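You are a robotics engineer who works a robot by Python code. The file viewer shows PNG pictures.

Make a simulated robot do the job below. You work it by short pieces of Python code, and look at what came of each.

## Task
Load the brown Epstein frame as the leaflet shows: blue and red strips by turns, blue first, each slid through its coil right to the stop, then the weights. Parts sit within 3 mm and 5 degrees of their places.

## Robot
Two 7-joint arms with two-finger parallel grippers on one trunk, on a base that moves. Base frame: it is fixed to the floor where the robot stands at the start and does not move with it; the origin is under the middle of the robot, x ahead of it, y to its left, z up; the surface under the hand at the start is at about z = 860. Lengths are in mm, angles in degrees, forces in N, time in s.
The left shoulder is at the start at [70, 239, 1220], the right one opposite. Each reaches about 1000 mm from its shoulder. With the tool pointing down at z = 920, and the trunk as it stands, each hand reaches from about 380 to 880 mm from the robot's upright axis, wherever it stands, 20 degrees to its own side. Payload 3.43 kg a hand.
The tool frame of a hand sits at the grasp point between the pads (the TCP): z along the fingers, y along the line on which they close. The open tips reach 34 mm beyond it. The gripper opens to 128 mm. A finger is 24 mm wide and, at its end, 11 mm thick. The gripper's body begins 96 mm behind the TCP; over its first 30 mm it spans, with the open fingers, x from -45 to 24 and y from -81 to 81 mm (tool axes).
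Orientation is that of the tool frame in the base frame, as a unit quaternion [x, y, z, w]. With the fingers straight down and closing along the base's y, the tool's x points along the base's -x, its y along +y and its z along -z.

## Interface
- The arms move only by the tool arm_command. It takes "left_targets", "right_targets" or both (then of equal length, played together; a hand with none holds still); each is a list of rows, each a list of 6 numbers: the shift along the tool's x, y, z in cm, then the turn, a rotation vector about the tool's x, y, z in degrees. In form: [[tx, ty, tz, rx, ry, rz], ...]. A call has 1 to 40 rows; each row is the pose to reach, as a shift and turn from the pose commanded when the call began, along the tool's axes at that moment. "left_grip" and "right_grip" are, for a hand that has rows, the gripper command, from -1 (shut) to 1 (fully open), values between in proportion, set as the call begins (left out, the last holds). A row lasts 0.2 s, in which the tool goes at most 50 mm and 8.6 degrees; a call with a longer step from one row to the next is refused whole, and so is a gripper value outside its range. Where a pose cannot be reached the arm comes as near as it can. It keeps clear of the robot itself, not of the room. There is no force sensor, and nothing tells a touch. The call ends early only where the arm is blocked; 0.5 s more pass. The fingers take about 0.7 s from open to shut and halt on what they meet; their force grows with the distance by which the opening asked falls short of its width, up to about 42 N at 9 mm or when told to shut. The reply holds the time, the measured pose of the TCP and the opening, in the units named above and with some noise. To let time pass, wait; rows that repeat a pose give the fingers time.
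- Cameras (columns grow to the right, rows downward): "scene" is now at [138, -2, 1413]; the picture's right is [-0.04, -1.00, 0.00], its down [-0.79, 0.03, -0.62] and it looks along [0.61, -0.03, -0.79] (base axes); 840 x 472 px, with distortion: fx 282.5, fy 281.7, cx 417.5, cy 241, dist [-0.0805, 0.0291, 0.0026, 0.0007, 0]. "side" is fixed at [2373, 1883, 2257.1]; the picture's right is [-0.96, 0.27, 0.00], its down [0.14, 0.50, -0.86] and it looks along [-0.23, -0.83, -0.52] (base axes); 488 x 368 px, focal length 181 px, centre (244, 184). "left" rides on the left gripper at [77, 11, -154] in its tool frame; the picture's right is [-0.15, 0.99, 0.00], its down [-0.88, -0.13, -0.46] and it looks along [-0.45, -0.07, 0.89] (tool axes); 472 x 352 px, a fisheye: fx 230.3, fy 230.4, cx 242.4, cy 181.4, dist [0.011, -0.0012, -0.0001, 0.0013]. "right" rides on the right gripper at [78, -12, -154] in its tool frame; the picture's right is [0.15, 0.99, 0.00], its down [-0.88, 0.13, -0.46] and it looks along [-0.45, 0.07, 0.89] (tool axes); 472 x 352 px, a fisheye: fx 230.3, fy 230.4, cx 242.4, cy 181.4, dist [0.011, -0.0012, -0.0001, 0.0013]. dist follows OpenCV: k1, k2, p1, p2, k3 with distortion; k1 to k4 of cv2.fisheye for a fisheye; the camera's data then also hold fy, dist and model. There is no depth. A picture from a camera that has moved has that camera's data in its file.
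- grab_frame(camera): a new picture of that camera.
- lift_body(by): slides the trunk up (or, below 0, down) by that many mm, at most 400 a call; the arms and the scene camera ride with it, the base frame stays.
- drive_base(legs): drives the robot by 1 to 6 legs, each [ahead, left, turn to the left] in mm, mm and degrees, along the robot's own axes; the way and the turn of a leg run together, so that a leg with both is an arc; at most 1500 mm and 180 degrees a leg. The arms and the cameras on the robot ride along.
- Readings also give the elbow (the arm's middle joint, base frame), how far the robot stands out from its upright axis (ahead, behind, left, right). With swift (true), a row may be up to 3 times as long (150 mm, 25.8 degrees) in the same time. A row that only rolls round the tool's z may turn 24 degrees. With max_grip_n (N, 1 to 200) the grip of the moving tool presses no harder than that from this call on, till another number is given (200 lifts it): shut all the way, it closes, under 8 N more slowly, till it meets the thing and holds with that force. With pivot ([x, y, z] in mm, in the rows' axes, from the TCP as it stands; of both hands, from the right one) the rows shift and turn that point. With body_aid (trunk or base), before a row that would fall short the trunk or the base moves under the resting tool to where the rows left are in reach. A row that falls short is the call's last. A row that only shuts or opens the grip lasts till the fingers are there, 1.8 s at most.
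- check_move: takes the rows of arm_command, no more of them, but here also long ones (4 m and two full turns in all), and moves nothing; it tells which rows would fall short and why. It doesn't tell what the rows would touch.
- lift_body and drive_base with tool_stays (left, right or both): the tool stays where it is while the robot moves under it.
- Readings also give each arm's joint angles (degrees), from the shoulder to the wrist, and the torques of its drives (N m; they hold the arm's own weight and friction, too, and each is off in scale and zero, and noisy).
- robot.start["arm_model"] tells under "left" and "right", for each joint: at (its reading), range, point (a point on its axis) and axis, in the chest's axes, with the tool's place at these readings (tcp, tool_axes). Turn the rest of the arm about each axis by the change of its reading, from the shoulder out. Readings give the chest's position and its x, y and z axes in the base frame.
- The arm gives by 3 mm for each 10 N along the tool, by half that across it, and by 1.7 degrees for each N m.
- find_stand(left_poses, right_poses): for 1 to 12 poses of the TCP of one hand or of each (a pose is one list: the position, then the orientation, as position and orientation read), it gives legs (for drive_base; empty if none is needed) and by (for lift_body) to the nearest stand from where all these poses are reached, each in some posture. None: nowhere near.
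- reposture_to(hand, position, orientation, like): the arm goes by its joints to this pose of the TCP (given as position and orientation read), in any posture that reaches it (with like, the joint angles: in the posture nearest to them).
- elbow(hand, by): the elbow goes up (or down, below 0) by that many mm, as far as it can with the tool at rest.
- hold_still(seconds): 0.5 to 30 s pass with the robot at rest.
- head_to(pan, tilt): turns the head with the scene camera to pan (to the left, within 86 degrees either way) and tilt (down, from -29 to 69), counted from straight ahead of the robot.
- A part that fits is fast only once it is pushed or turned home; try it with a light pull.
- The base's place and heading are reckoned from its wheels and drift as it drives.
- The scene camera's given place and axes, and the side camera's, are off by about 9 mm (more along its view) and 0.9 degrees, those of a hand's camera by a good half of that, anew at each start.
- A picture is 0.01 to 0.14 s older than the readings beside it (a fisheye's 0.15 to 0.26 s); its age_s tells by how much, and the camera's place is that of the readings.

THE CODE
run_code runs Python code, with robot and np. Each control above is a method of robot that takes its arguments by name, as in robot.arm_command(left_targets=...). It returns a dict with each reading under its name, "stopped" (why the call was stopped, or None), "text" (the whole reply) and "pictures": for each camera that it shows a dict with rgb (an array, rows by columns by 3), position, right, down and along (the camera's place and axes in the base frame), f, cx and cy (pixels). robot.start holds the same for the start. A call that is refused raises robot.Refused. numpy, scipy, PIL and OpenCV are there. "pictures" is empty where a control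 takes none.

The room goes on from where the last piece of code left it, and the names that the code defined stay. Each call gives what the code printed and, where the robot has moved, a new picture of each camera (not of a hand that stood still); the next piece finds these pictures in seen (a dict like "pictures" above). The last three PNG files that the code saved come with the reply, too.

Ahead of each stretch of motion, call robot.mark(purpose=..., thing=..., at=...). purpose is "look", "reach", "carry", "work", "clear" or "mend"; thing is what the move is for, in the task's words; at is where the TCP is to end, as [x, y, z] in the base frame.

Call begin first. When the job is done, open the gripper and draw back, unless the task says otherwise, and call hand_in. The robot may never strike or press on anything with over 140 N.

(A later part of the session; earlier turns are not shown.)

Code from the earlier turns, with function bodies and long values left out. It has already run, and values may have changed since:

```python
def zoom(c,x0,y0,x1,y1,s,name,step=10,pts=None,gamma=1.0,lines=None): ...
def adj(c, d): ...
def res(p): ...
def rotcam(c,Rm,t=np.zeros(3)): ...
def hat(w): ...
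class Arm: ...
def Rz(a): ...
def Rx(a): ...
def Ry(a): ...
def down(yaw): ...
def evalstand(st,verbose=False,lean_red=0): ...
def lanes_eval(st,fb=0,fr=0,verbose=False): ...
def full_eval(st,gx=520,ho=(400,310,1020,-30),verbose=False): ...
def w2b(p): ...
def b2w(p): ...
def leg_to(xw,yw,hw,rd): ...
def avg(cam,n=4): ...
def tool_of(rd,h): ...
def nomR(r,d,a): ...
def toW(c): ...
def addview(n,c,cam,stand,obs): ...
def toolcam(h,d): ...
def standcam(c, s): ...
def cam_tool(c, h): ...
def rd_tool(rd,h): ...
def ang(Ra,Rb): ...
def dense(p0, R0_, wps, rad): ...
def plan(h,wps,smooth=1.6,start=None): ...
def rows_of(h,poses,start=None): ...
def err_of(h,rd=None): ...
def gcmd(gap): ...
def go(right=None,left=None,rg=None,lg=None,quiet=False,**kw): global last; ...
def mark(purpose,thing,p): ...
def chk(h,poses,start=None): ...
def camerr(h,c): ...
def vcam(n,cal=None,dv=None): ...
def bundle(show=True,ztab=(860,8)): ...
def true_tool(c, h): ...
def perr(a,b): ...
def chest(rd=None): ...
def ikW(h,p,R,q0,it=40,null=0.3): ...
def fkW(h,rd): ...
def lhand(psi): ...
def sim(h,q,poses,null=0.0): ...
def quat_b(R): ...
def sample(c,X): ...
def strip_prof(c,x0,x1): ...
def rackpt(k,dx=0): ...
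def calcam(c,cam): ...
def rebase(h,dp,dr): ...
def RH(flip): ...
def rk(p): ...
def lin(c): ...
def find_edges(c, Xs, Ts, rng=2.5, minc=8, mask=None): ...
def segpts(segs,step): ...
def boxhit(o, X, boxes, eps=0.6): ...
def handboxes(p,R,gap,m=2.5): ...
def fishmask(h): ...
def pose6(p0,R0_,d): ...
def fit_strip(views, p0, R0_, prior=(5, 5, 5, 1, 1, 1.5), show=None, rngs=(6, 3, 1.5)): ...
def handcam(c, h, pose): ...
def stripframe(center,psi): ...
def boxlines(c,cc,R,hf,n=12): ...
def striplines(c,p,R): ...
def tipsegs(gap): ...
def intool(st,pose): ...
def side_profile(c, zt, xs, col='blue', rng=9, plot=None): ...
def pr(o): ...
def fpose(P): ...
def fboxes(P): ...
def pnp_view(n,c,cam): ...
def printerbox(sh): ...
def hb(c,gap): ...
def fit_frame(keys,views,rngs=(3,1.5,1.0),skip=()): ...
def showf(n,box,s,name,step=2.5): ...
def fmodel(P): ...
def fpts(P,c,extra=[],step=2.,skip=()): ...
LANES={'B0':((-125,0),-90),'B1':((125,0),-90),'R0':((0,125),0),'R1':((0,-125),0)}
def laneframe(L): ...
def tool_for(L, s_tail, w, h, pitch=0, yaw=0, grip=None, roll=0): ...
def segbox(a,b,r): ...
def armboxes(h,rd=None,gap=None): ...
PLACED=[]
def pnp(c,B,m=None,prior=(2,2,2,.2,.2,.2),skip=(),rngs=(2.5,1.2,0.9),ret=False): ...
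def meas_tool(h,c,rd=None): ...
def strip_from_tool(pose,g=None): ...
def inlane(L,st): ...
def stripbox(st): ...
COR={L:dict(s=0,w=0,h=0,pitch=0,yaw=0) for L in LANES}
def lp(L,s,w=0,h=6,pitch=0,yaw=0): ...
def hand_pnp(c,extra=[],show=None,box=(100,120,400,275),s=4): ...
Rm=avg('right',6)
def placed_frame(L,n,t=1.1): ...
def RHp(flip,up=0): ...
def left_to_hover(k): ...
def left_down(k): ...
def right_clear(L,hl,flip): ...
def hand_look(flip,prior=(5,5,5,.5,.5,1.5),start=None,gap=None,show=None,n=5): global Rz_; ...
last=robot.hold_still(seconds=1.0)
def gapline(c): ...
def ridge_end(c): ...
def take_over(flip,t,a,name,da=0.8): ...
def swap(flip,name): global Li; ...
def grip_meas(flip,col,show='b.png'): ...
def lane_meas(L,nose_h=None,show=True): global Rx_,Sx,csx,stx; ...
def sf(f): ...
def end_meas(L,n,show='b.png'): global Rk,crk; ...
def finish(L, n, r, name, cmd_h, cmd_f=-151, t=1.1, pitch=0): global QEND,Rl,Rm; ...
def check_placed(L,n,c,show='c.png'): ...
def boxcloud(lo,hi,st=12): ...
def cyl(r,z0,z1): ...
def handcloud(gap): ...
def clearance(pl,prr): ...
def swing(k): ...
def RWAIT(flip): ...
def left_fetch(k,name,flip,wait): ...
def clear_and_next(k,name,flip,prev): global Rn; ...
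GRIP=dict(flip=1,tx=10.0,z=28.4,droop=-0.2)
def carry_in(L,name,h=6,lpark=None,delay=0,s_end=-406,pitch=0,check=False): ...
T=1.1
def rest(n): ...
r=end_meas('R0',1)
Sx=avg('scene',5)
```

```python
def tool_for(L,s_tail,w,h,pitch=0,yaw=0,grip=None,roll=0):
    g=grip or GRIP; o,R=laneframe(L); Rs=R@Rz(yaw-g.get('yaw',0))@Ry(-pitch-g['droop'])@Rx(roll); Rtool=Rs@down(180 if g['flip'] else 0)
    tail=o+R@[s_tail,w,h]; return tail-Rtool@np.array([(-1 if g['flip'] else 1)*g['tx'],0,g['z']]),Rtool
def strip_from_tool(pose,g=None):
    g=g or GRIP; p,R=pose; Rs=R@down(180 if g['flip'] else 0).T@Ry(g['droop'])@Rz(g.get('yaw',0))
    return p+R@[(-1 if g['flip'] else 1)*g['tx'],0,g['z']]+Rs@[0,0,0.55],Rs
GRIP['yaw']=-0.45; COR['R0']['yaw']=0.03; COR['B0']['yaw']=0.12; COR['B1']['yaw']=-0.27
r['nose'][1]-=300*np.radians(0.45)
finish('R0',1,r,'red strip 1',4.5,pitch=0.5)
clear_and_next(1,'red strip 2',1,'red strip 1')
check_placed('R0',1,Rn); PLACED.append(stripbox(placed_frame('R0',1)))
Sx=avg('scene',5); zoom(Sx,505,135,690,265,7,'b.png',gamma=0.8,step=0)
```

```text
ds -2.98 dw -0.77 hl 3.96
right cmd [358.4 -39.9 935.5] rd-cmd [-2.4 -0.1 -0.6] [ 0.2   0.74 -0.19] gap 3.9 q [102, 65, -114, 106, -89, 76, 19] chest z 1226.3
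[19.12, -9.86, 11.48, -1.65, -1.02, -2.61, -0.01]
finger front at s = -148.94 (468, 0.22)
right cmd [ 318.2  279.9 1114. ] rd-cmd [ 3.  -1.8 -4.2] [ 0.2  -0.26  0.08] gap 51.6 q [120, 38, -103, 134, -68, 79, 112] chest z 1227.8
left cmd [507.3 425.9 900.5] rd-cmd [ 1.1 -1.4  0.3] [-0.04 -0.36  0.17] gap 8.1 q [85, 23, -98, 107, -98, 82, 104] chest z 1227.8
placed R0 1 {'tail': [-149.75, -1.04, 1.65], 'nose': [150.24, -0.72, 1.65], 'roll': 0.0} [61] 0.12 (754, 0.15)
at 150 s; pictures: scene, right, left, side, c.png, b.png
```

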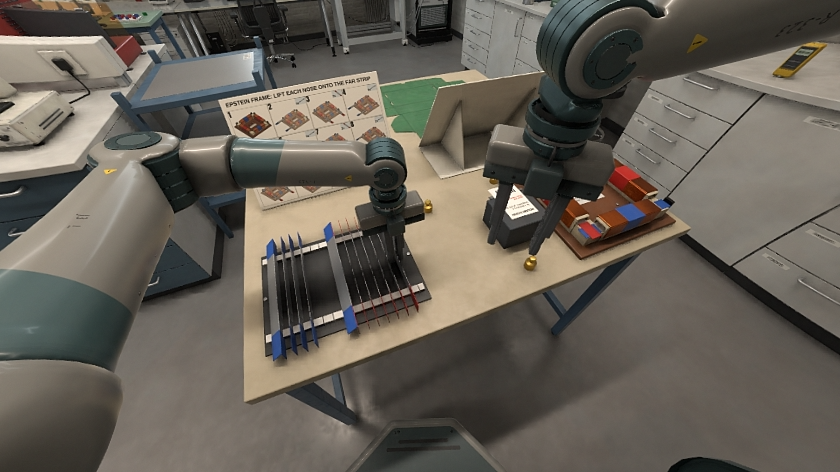

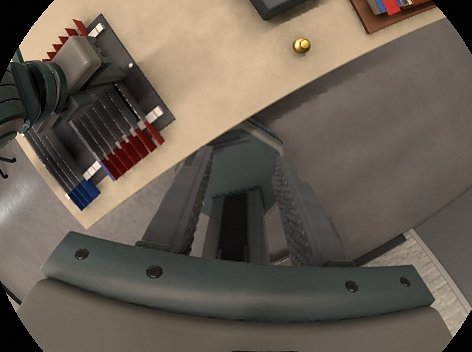

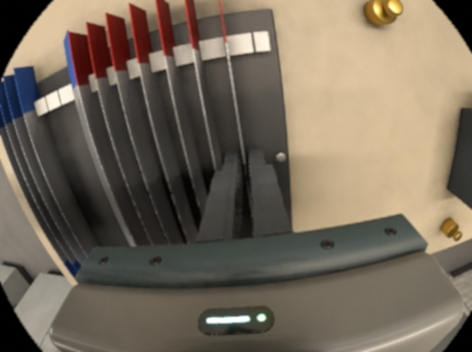

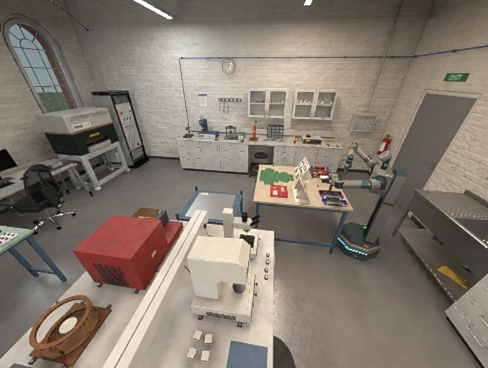

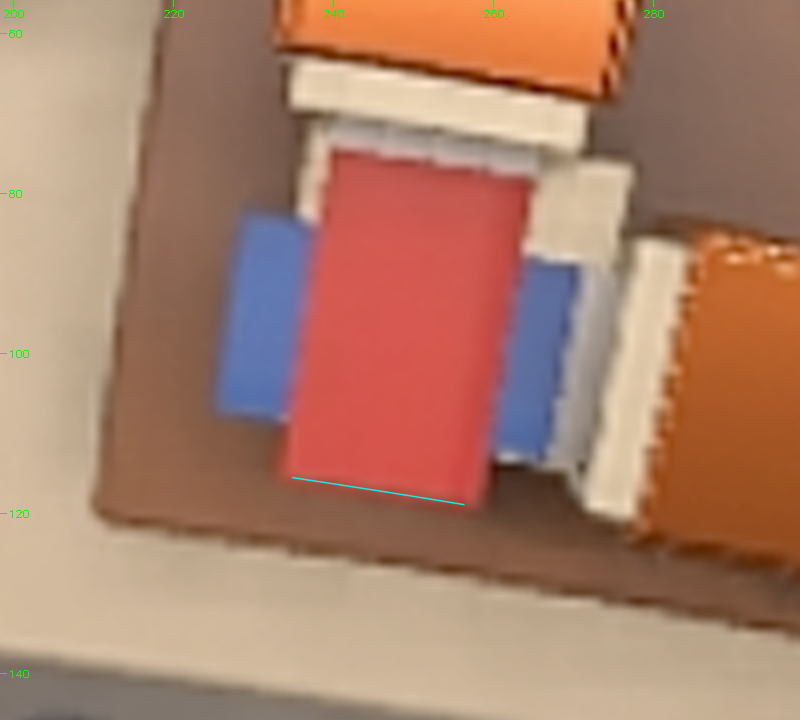

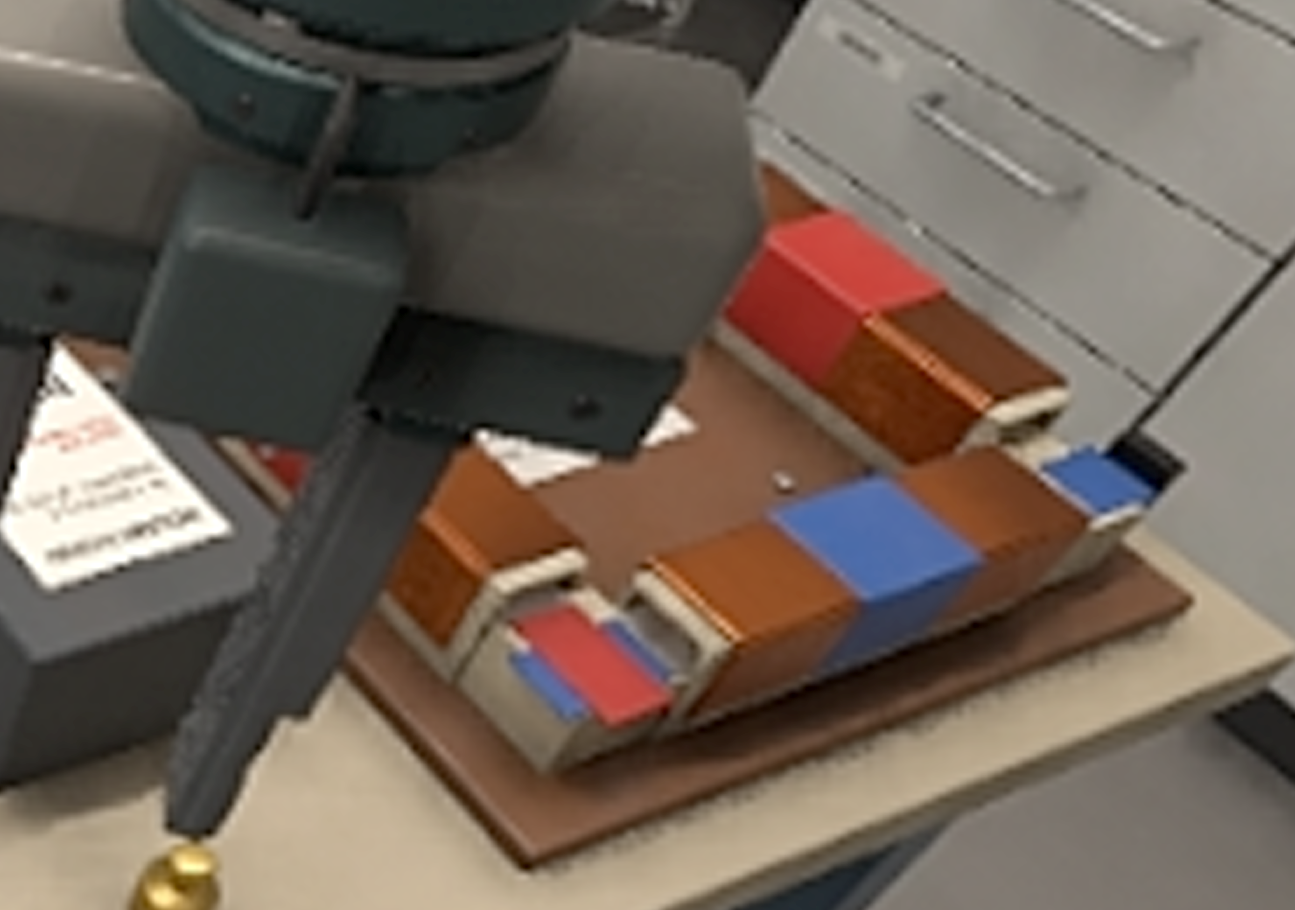

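```python
left_fetch(1,'red strip 2',1,True)
st,t,a=hand_look(1,show='b.png')
print(LANES)
```

```text
gap line 1.35 [-0.06, -0.48, 0.11]
gap line 1.38 159.5 160.5
right cmd [ 415.7  341.7 1114. ] rd-cmd [ 0.3  1.3 -0.8] [0.36 0.07 0.14] gap 51.6 q [117, 24, -102, 116, -68, 79, 108] chest z 1225.8
left cmd [ 535.6  268.6 1045. ] rd-cmd [-0.8  0.2  0.1] [ 0.4  -0.05  0.39] gap 0.2 q [56, 15, -52, 70, -45, 72, 12] chest z 1225.8
gap line 1.26
strip in right tool [-12.41   1.04  72.48] roll,droop,yaw [-0.    1.38 -0.44] [129] 0.16
{'B0': ((-125, 0), -90), 'B1': ((125, 0), -90), 'R0': ((0, 125), 0), 'R1': ((0, -125), 0)}
at 157 s; pictures: scene, right, left, side, b.png
```

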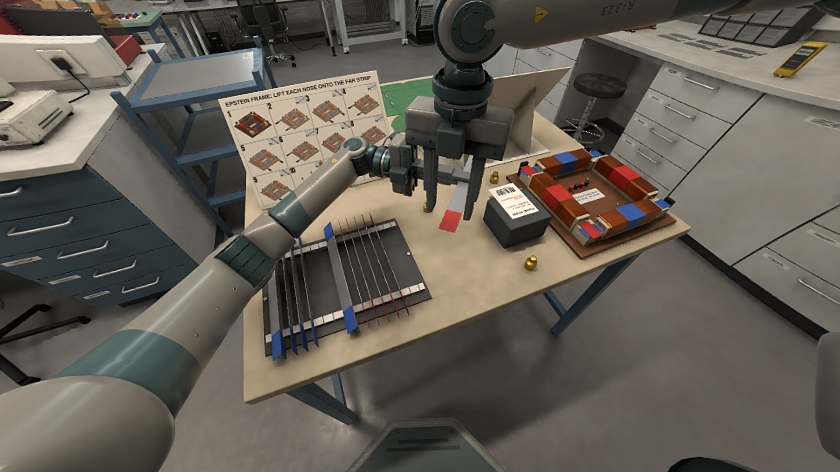

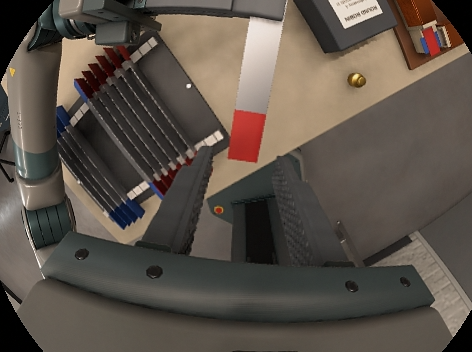

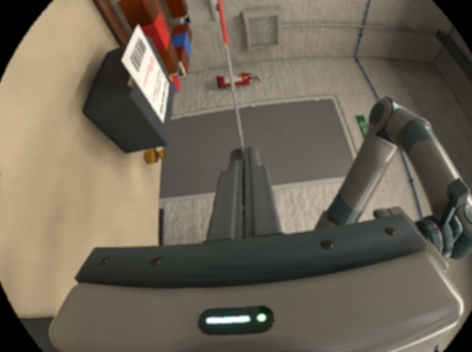

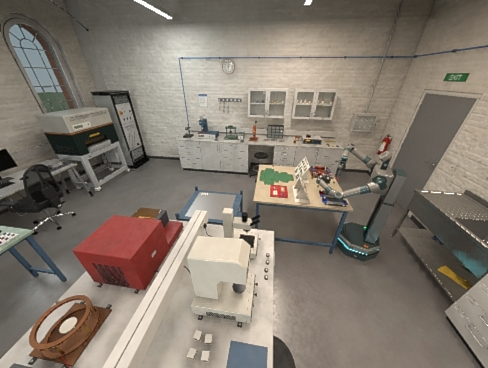

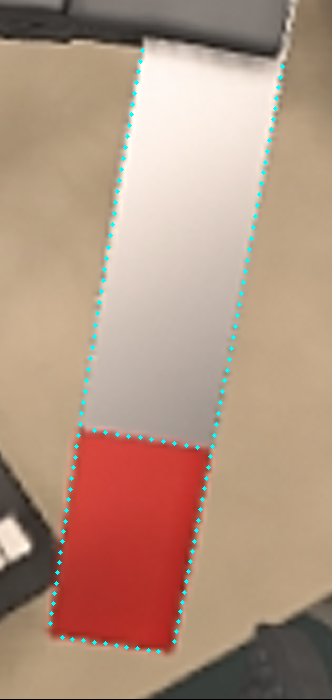

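```python
st,t,a=take_over(1,t,a,'red strip 2',da=0)
if 8<abs(t[0])<15 and 23<t[2]<29.5 and abs(t[1])<2:
    swap(1,'red strip 2'); t,a=grip_meas(1,'red')
```

```text
right cmd [ 413.6  342.1 1069. ] rd-cmd [0.2 2.  1.1] [ 0.23 -0.03 -0.13] gap 51.6 q [114, 24, -105, 118, -73, 76, 112] chest z 1225.8
strip in right tool [-10.63   1.93  27.27] roll,droop,yaw [0.01 0.86 0.08] [129] 0.16
gap 28.8
strip in right tool [-10.66   0.27  27.58] roll,droop,yaw [ 0.    0.85 -0.32] [111] 0.14
[(110.0, -2.98, 29.0), (120.0, -3.11, 29.0), (130.0, -3.28, 31.0), (140.0, -3.42, 27.0), (-118.0, -0.46, 21.0), (-124.0, -0.4, 20.0)]
raw droop in left view 0.64 (array([-0.64,  1.49,  1.17]), array([-0.079, -0.372,  0.142])) (array([0.52, 2.13, 0.56]), array([ 0.472,  0.177, -0.159]))
at 163 s; pictures: scene, right, left, side, b.png
```

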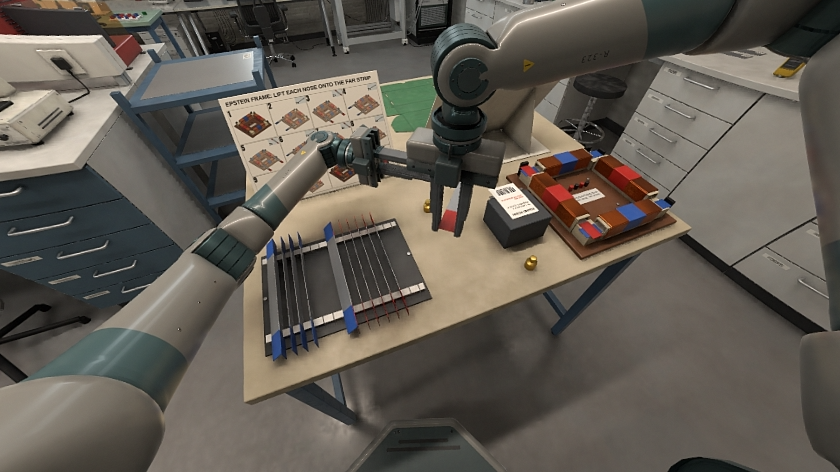

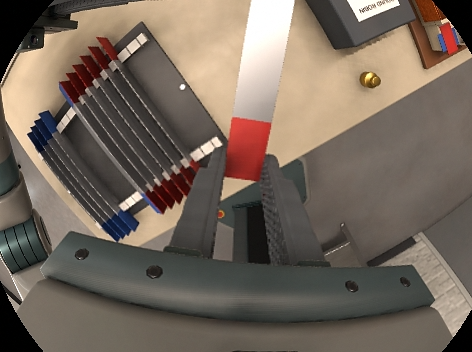

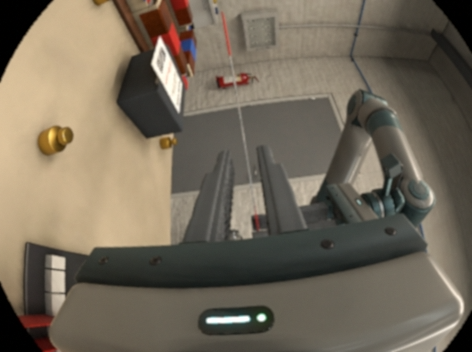

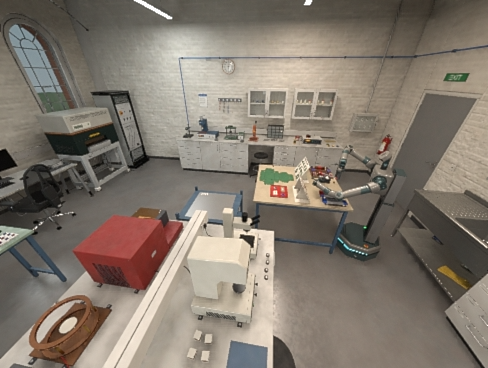

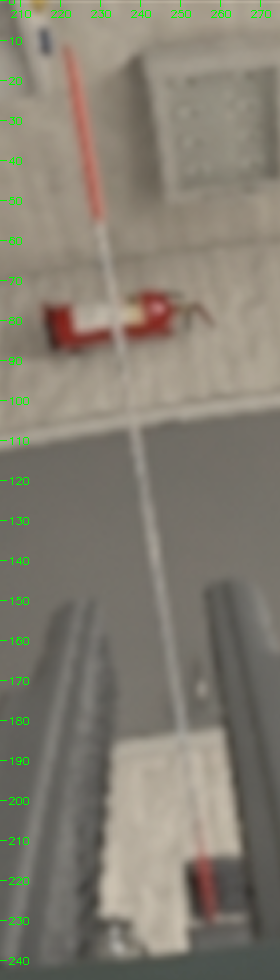

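```python
GRIP=dict(flip=1,tx=10.66,z=28.4,droop=-0.2,yaw=-0.32)
GL=[dict(k=1,rd=0.85,ld=0.64,z=27.58)]
COR['R1']=dict(COR['R0'])
L='R1'
via=[(np.array([330,50,1045.]),down(-180-15),36)]
pl=plan('right',via+[(*lp(L,-428,0,85),32),(*lp(L,-428,0,28),18),(*lp(L,-426,0,7,0),9),(*lp(L,-406,0,6,0),8)],1.8)
print(len(pl)); chk('right',pl)
pl2=pl+plan('right',[(*lp(L,sf(-151),0,4,0),30)],1,start=pl[-1]); print(len(pl2)); chk('right',pl2[::2]+[pl2[-1]])
print(pl[-1][0],pl2[-1][0])
```

```text
32
every row is in reach
41
every row is in reach
[ 124.81094839 -294.16035493  937.44388766] [ 357.10001449 -289.29564826  935.44388766]
at 163 s; pictures: scene, side
```

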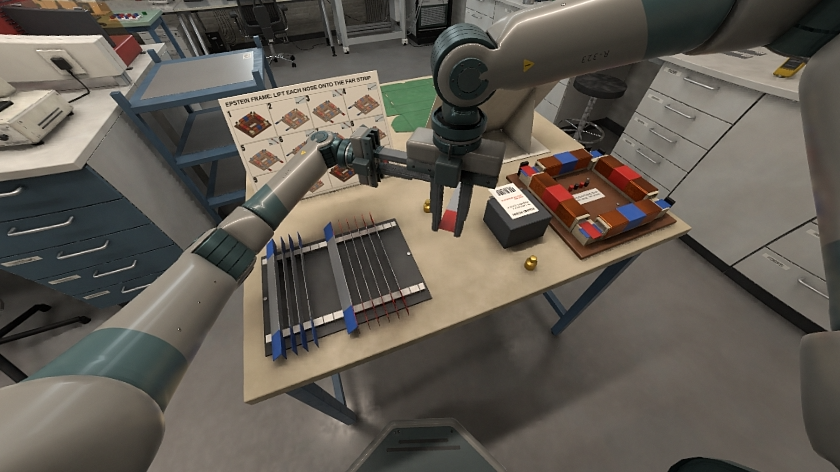

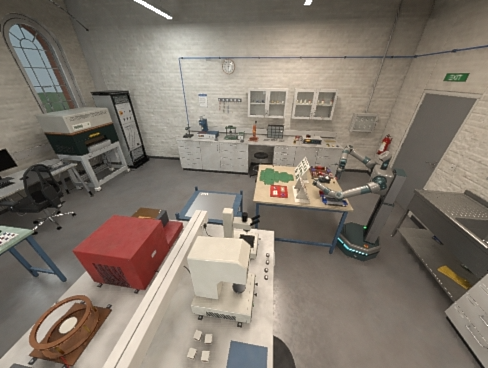

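```python
carry_in('R1','red strip 2',6)
r=lane_meas('R1')
```

```text
right cmd [ 124.8 -294.2  937.4] rd-cmd [ 2.9  0.8 -2.7] [-0.01  0.18 -0.28] gap 28.6 q [110, 93, -117, 84, -90, 83, -28] chest z 1227.4
readings {'tail': [-407.8, 0.44, 4.94], 'nose': [-107.81, -0.53, 3.21], 'roll': 0.1}
scene    {'tail': [-404.99, 0.39, 4.79], 'nose': [-105.0, -0.65, 2.25], 'roll': -1.67} [199] 0.1 (1111, 0.13, [0.2, 0.87, -0.0, 0.06, 0.02, -0.02])
   along the sight line, per mm of height: ds -0.56 dw 1.55
at 170 s; pictures: scene, right, side, a.png
```

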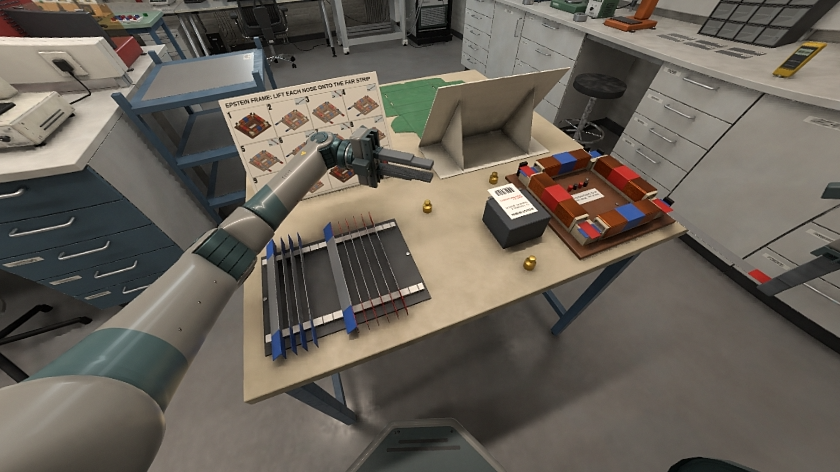

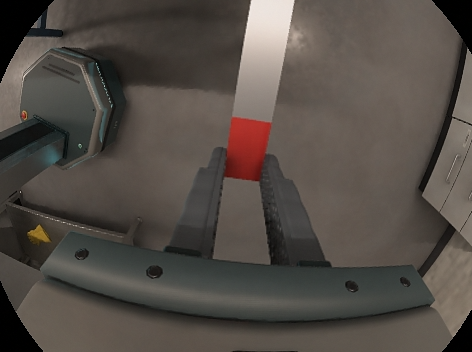

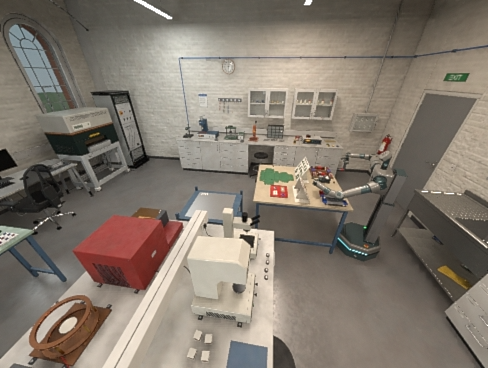

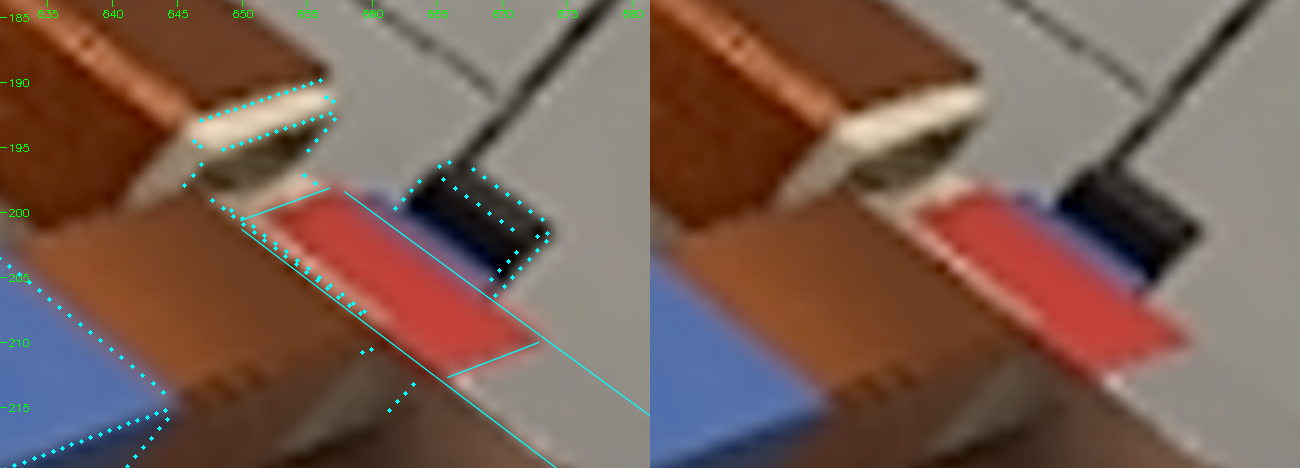

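```python
go(right=plan('right',[(*lp('R1',-403,0,4.3,-0.85),3)],1))
r=lane_meas('R1',rest(1))
```

```text
right cmd [ 128.2 -294.1  935.6] rd-cmd [ 0.3  0.9 -1.8] [ 0.26 -0.73 -0.17] gap 28.6 q [109, 92, -117, 84, -90, 83, -28] chest z 1227.4
readings {'tail': [-405.04, -0.04, 4.35], 'nose': [-105.04, -0.62, 3.02], 'roll': 0.3}
scene    {'tail': [-402.71, 0.15, 3.94], 'nose': [-102.72, -0.64, 1.69], 'roll': -1.68} [196] 0.13 (1118, 0.13, [0.07, 0.89, 0.02, 0.06, 0.03, -0.02])
   along the sight line, per mm of height: ds -0.57 dw 1.55
   nose if resting [-102.7, -0.7, 1.65]
at 171 s; pictures: scene, side, a.png
```

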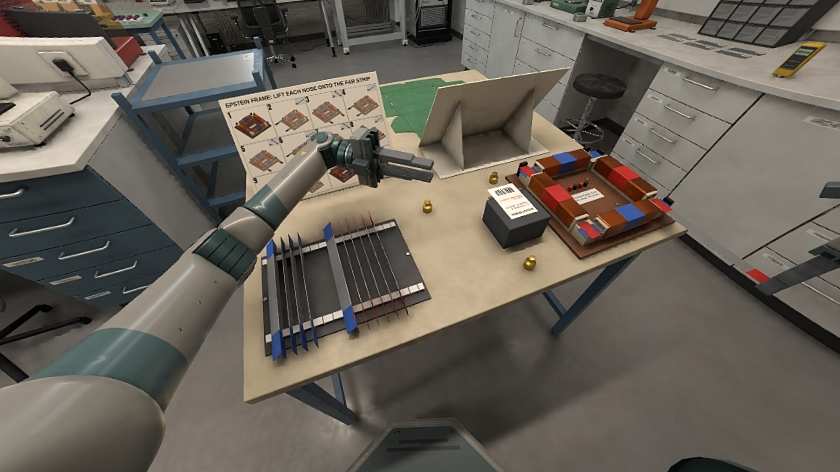

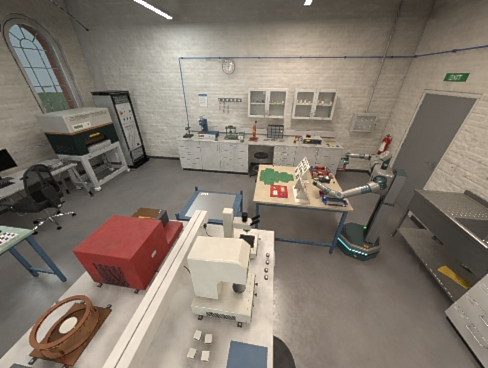

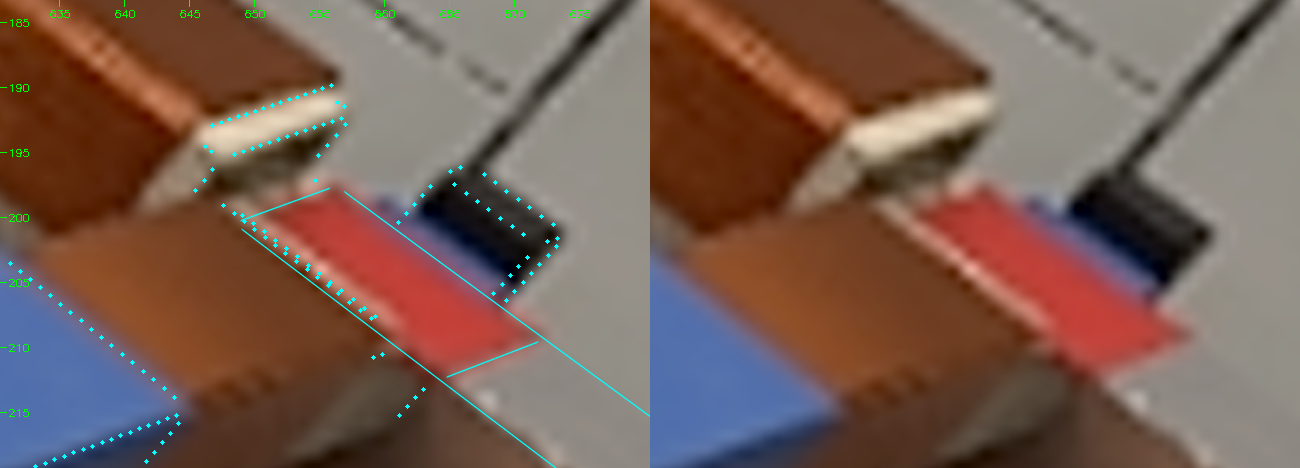

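```python
COR['R1']['w']+=0.8
mark('work','red strip 2, slide through its coil',lp('R1',sf(-151),0,4.5,0.5)[0])
go(right=plan('right',[(*lp('R1',-385,0,4.6,-0.7),4)],1))
r=lane_meas('R1')
```

```text
right cmd [ 146.1 -292.9  935.9] rd-cmd [ 0.2  1.9 -1.6] [ 0.34 -0.44 -0.31] gap 28.6 q [108, 90, -117, 84, -89, 82, -26] chest z 1227.4
readings {'tail': [-387.2, 1.58, 4.71], 'nose': [-87.21, 0.08, 2.22], 'roll': 0.31}
scene    {'tail': [-384.75, 1.72, 4.03], 'nose': [-84.76, 0.35, 1.23], 'roll': -1.47} [165] 0.12 (1113, 0.13, [0.08, 0.77, -0.03, 0.06, 0.03, -0.02])
   along the sight line, per mm of height: ds -0.60 dw 1.55
at 173 s; pictures: scene, right, side, a.png
```

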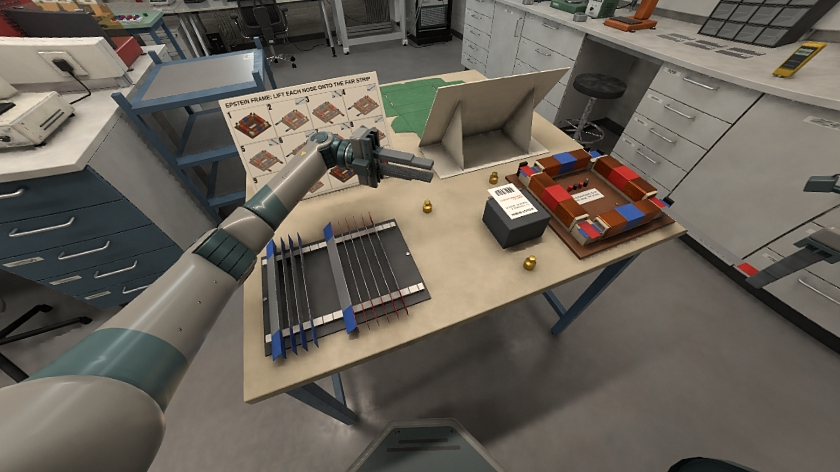

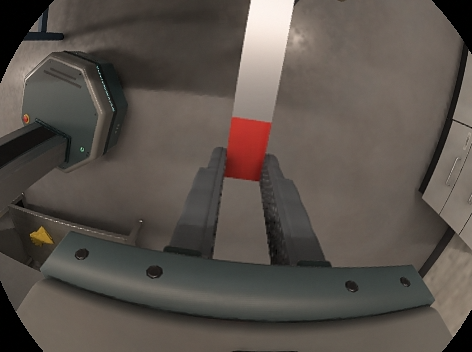

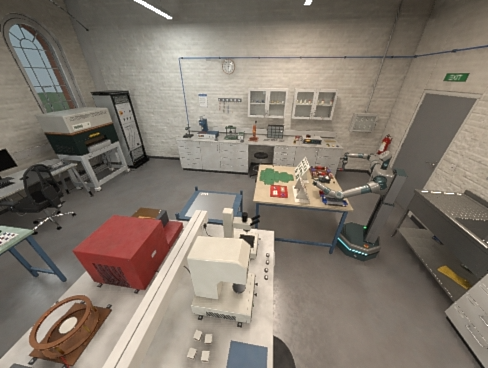

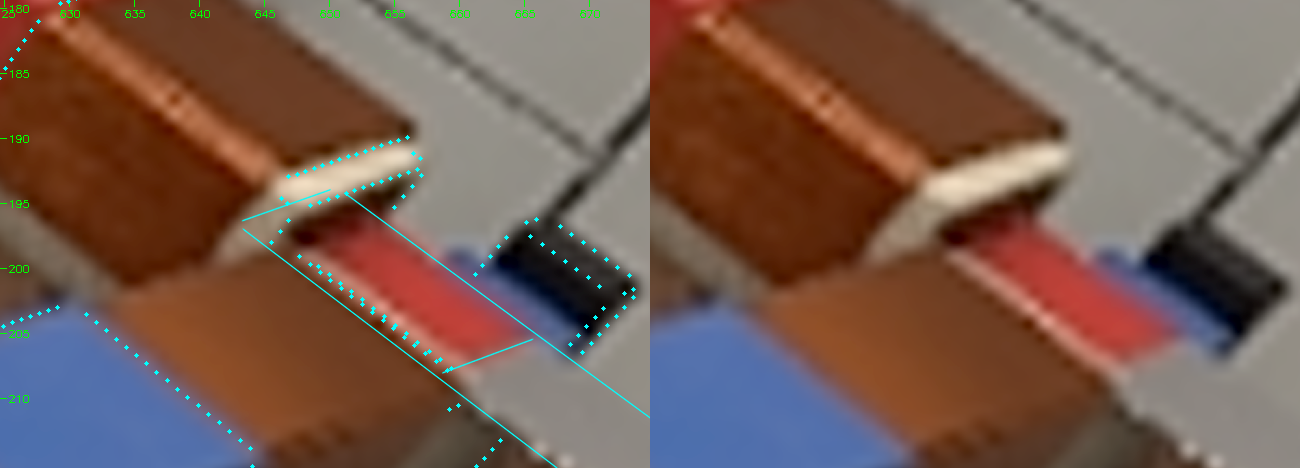

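```python
COR['R1']['w']-=0.6
go(right=plan('right',[(*lp('R1',-340,0,5,0.3),14),(*lp('R1',-260,0,5,0.75),20),(*lp('R1',-200,0,5,0.75),16),(*lp('R1',sf(-151),0,5,0.75),9)],1.5))
r=end_meas('R1',1)
Sx=avg('scene',4); zoom(Sx,570,135,630,175,14,'a.png',gamma=0.8,step=0)
```

```text
right cmd [ 356.7 -289.1  936.6] rd-cmd [ 1.7  0.4 -4. ] [ 0.15  0.15 -0.06] gap 28.6 q [100, 61, -120, 57, -73, 75, -27] chest z 1225.0
(397, 0.33, [1.25, -1.04, 0.53, -0.27, -0.03, 0.1]) (array([ 1.87, -0.8 , -4.02]), array([ 0.12,  0.46, -0.18])) {'tail': [-174.54, -0.94, 3.06], 'nose': [125.46, -1.72, 3.53], 'roll': 0.13}
at 176 s; pictures: scene, right, side, b.png, a.png
```

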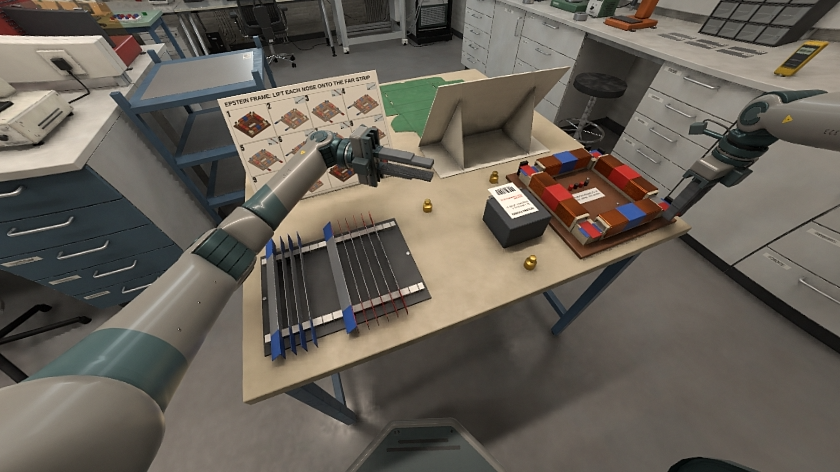

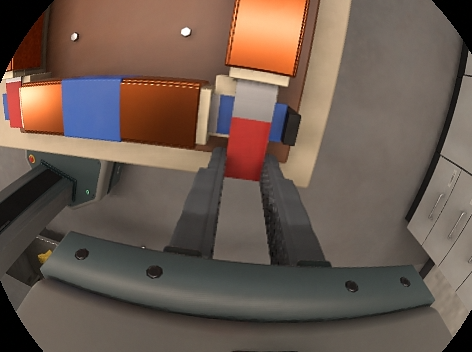

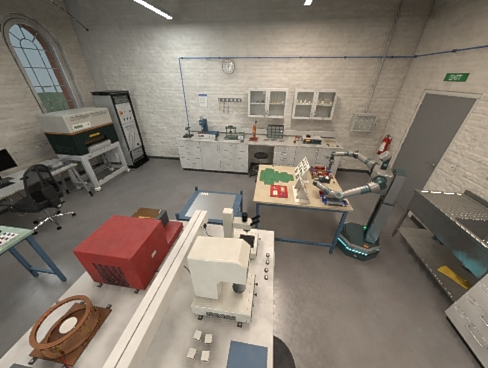

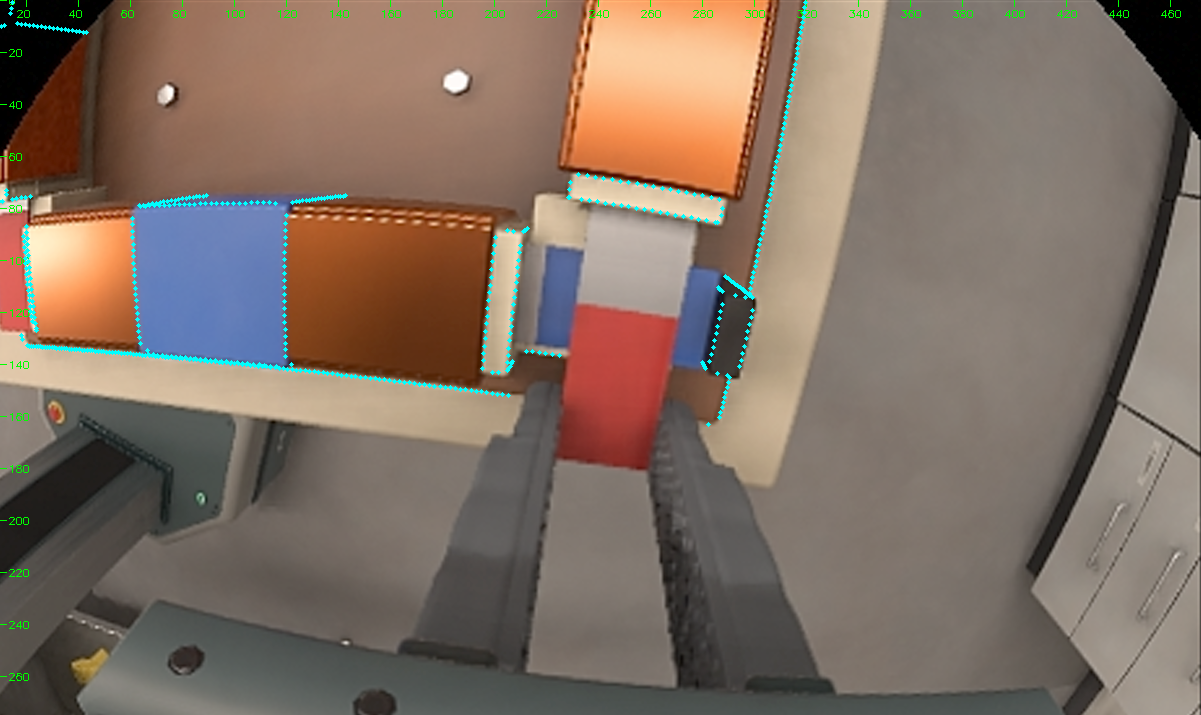

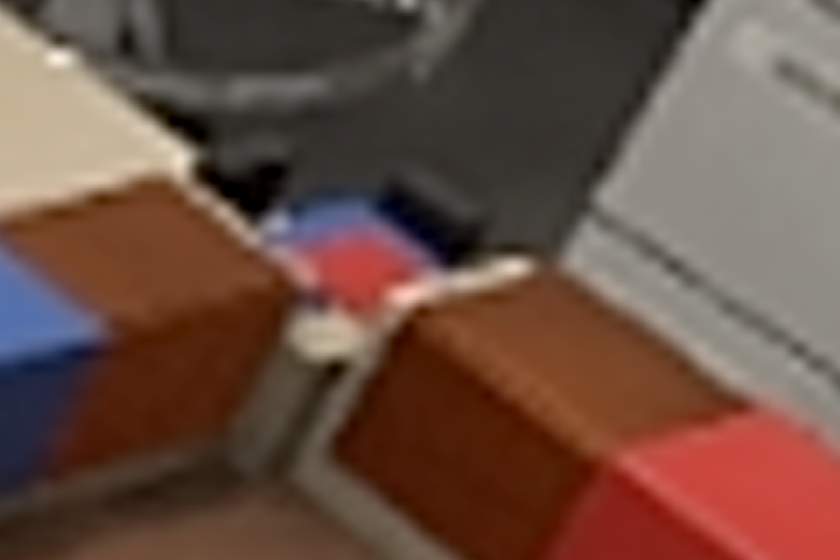

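```python
q=finish('R1',1,r,'red strip 2',5,pitch=0.6)
zoom(Rm,150,50,330,200,6,'b.png',gamma=0.8,step=0)
Sx=avg('scene',4); zoom(Sx,570,135,630,175,14,'a.png',gamma=0.8,step=0)
```

```text
ds -0.88 dw 0.94 hl 4.59
right cmd [ 361.5 -288.   936.1] rd-cmd [-1.3  0.8 -3.5] [ 0.39  0.53 -0.39] gap 4.0 q [100, 60, -120, 56, -74, 76, -27] chest z 1224.9
[21.8, -10.6, 9.17, -1.55, 0.71, -1.62, -0.01]
finger front at s = -149.13 (420, 0.32)
at 181 s; pictures: scene, right, side, b.png, a.png
```

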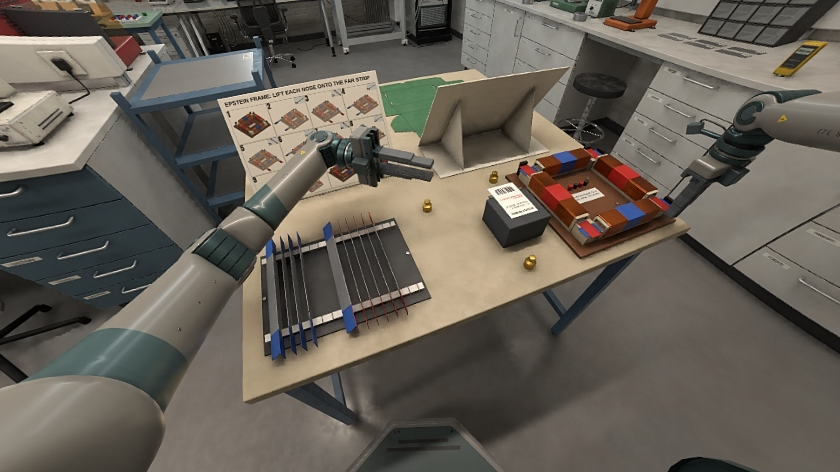

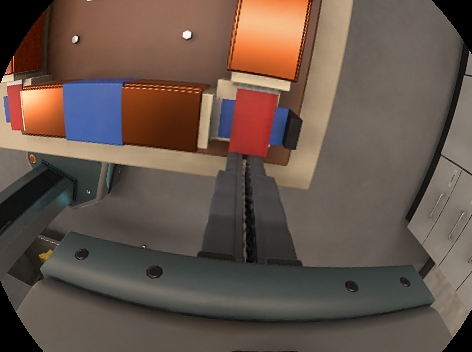

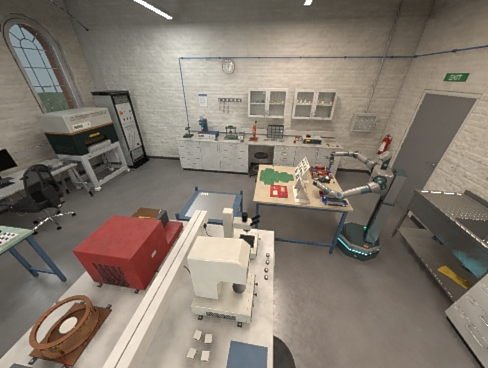

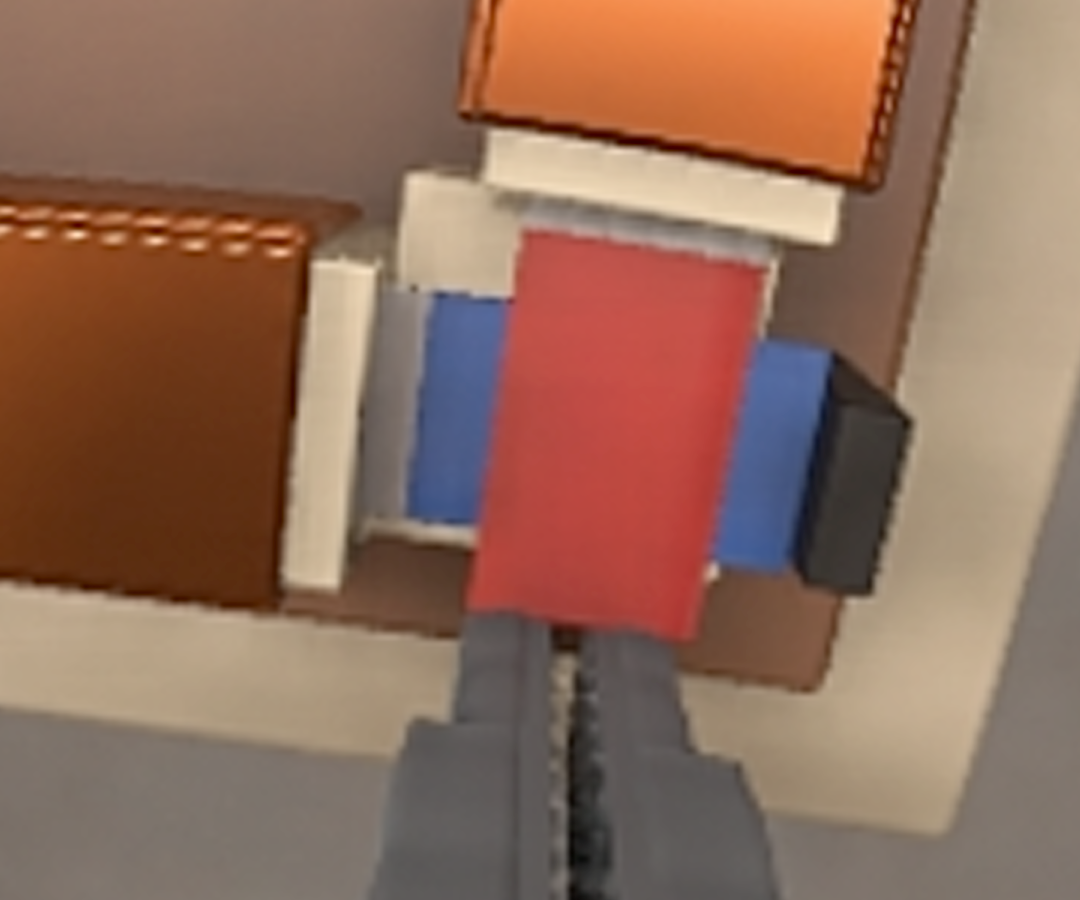

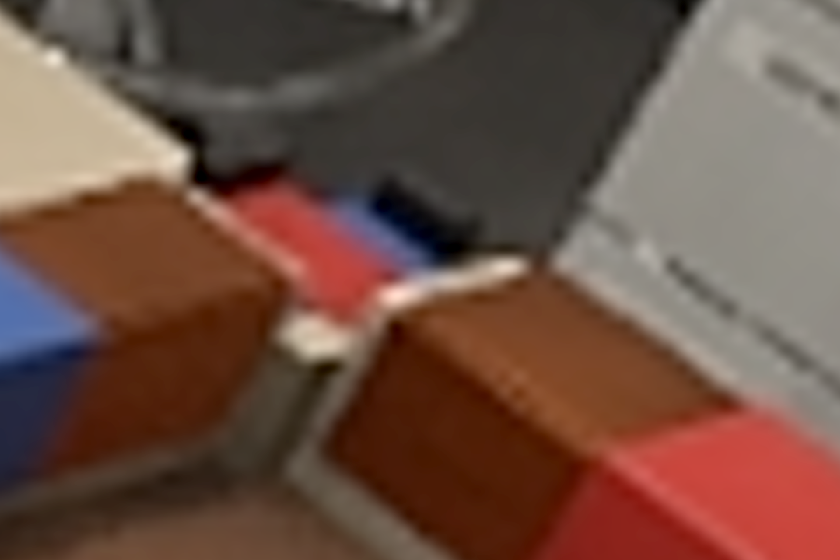

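```python
p1=plan('right',[(*QEND(-157),8),(*QEND(-162,100),30)],1.3); p2=plan('right',[RHp(0,45)],1.6,start=p1[-1]); print(len(p1),len(p2)); chk('right',p1+p2)
clear_and_next(11,'blue strip 3',0,'red strip 2')
st=check_placed('R1',1,Rn); PLACED.append(stripbox(placed_frame('R1',1)))
```

```text
6 20
every row is in reach
right cmd [ 415.7  341.7 1114. ] rd-cmd [ 3.  -0.3 -1.2] [ 0.45 -0.06 -0.18] gap 52.4 q [115, 25, -100, 116, -69, 81, -71] chest z 1225.3
left cmd [503.3 635.9 900.5] rd-cmd [ 1.  -0.5  0.2] [-0.06 -0.25 -0.08] gap 8.1 q [74, 53, -85, 127, -103, 89, 93] chest z 1225.3
placed R1 1 {'tail': [-149.88, -1.93, 1.65], 'nose': [150.1, 1.33, 1.65], 'roll': 0.0} [62] 0.09 (605, 0.15)
at 191 s; pictures: scene, right, left, side, c.png
```

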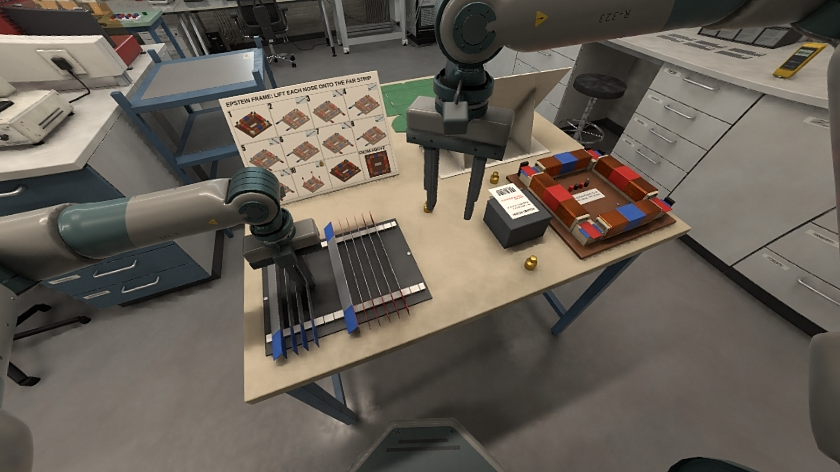

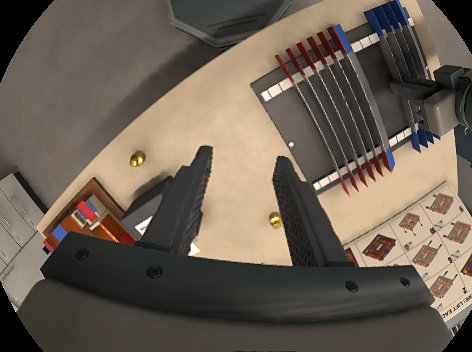

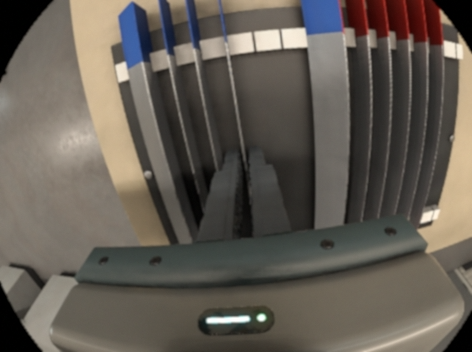

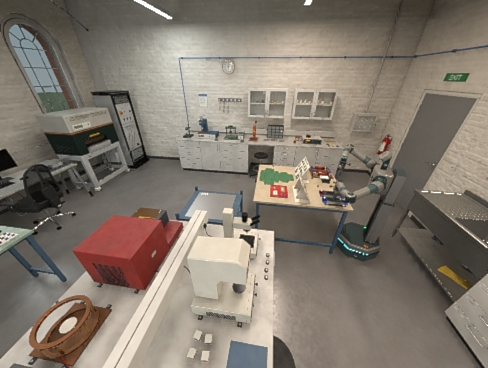

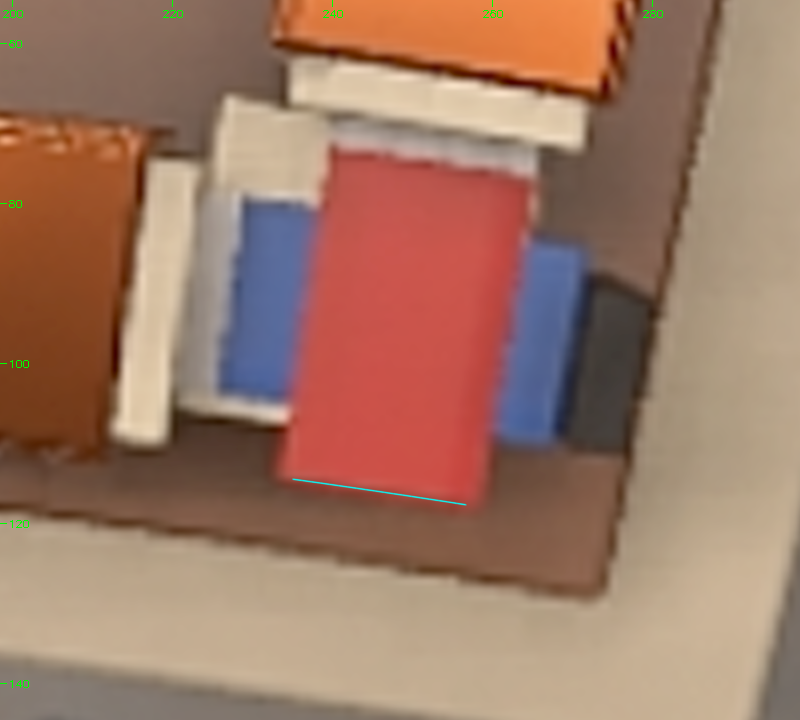

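```python
def handover(k,name,flip,wait,col):
    global GRIP,st,t,a
    left_fetch(k,name,flip,wait)
    st,t,a=hand_look(flip)
    assert abs(t[1])<6 and abs(abs(t[0])-10.5)<10 and 66<t[2]<78
    st,t,a=take_over(flip,t,a,name,da=0)
    assert 8<abs(t[0])<15 and 23<t[2]<29.5 and abs(t[1])<2.6
    swap(flip,name); t,a=grip_meas(flip,col)
    GRIP=dict(flip=flip,tx=abs(t[0]),z=t[2]+0.9,droop=-0.2 if flip else -0.05,yaw=a[2]); print(GRIP)
handover(11,'blue strip 3',0,False,'blue')
```

```text
gap line 1.37 [-0.03, -0.71, 0.04]
gap line 1.4 159.5 159.5
left cmd [ 535.6  268.6 1045. ] rd-cmd [ 1.1 -1.7 -0.3] [ 0.22 -0.19  0.03] gap 0.0 q [55, 14, -50, 70, -46, 73, 12] chest z 1226.2
gap line 1.43
strip in right tool [11.13 -6.66 70.08] roll,droop,yaw [-0.02 -0.03 -0.1 ] [132] 0.21
Traceback (most recent call last):
  File "code85", line 10, in <module>
    handover(11,'blue strip 3',0,False,'blue')
    ~~~~~~~~^^^^^^^^^^^^^^^^^^^^^^^^^^^^^^^^^^
  File "code85", line 5, in handover
    assert abs(t[1])<6 and abs(abs(t[0])-10.5)<10 and 66<t[2]<78
           ^^^^^^^^^^^^^^^^^^^^^^^^^^^^^^^^^^^^^^^^^^^^^^^^^^^^^
AssertionError
at 198 s; pictures: scene, left, side
```

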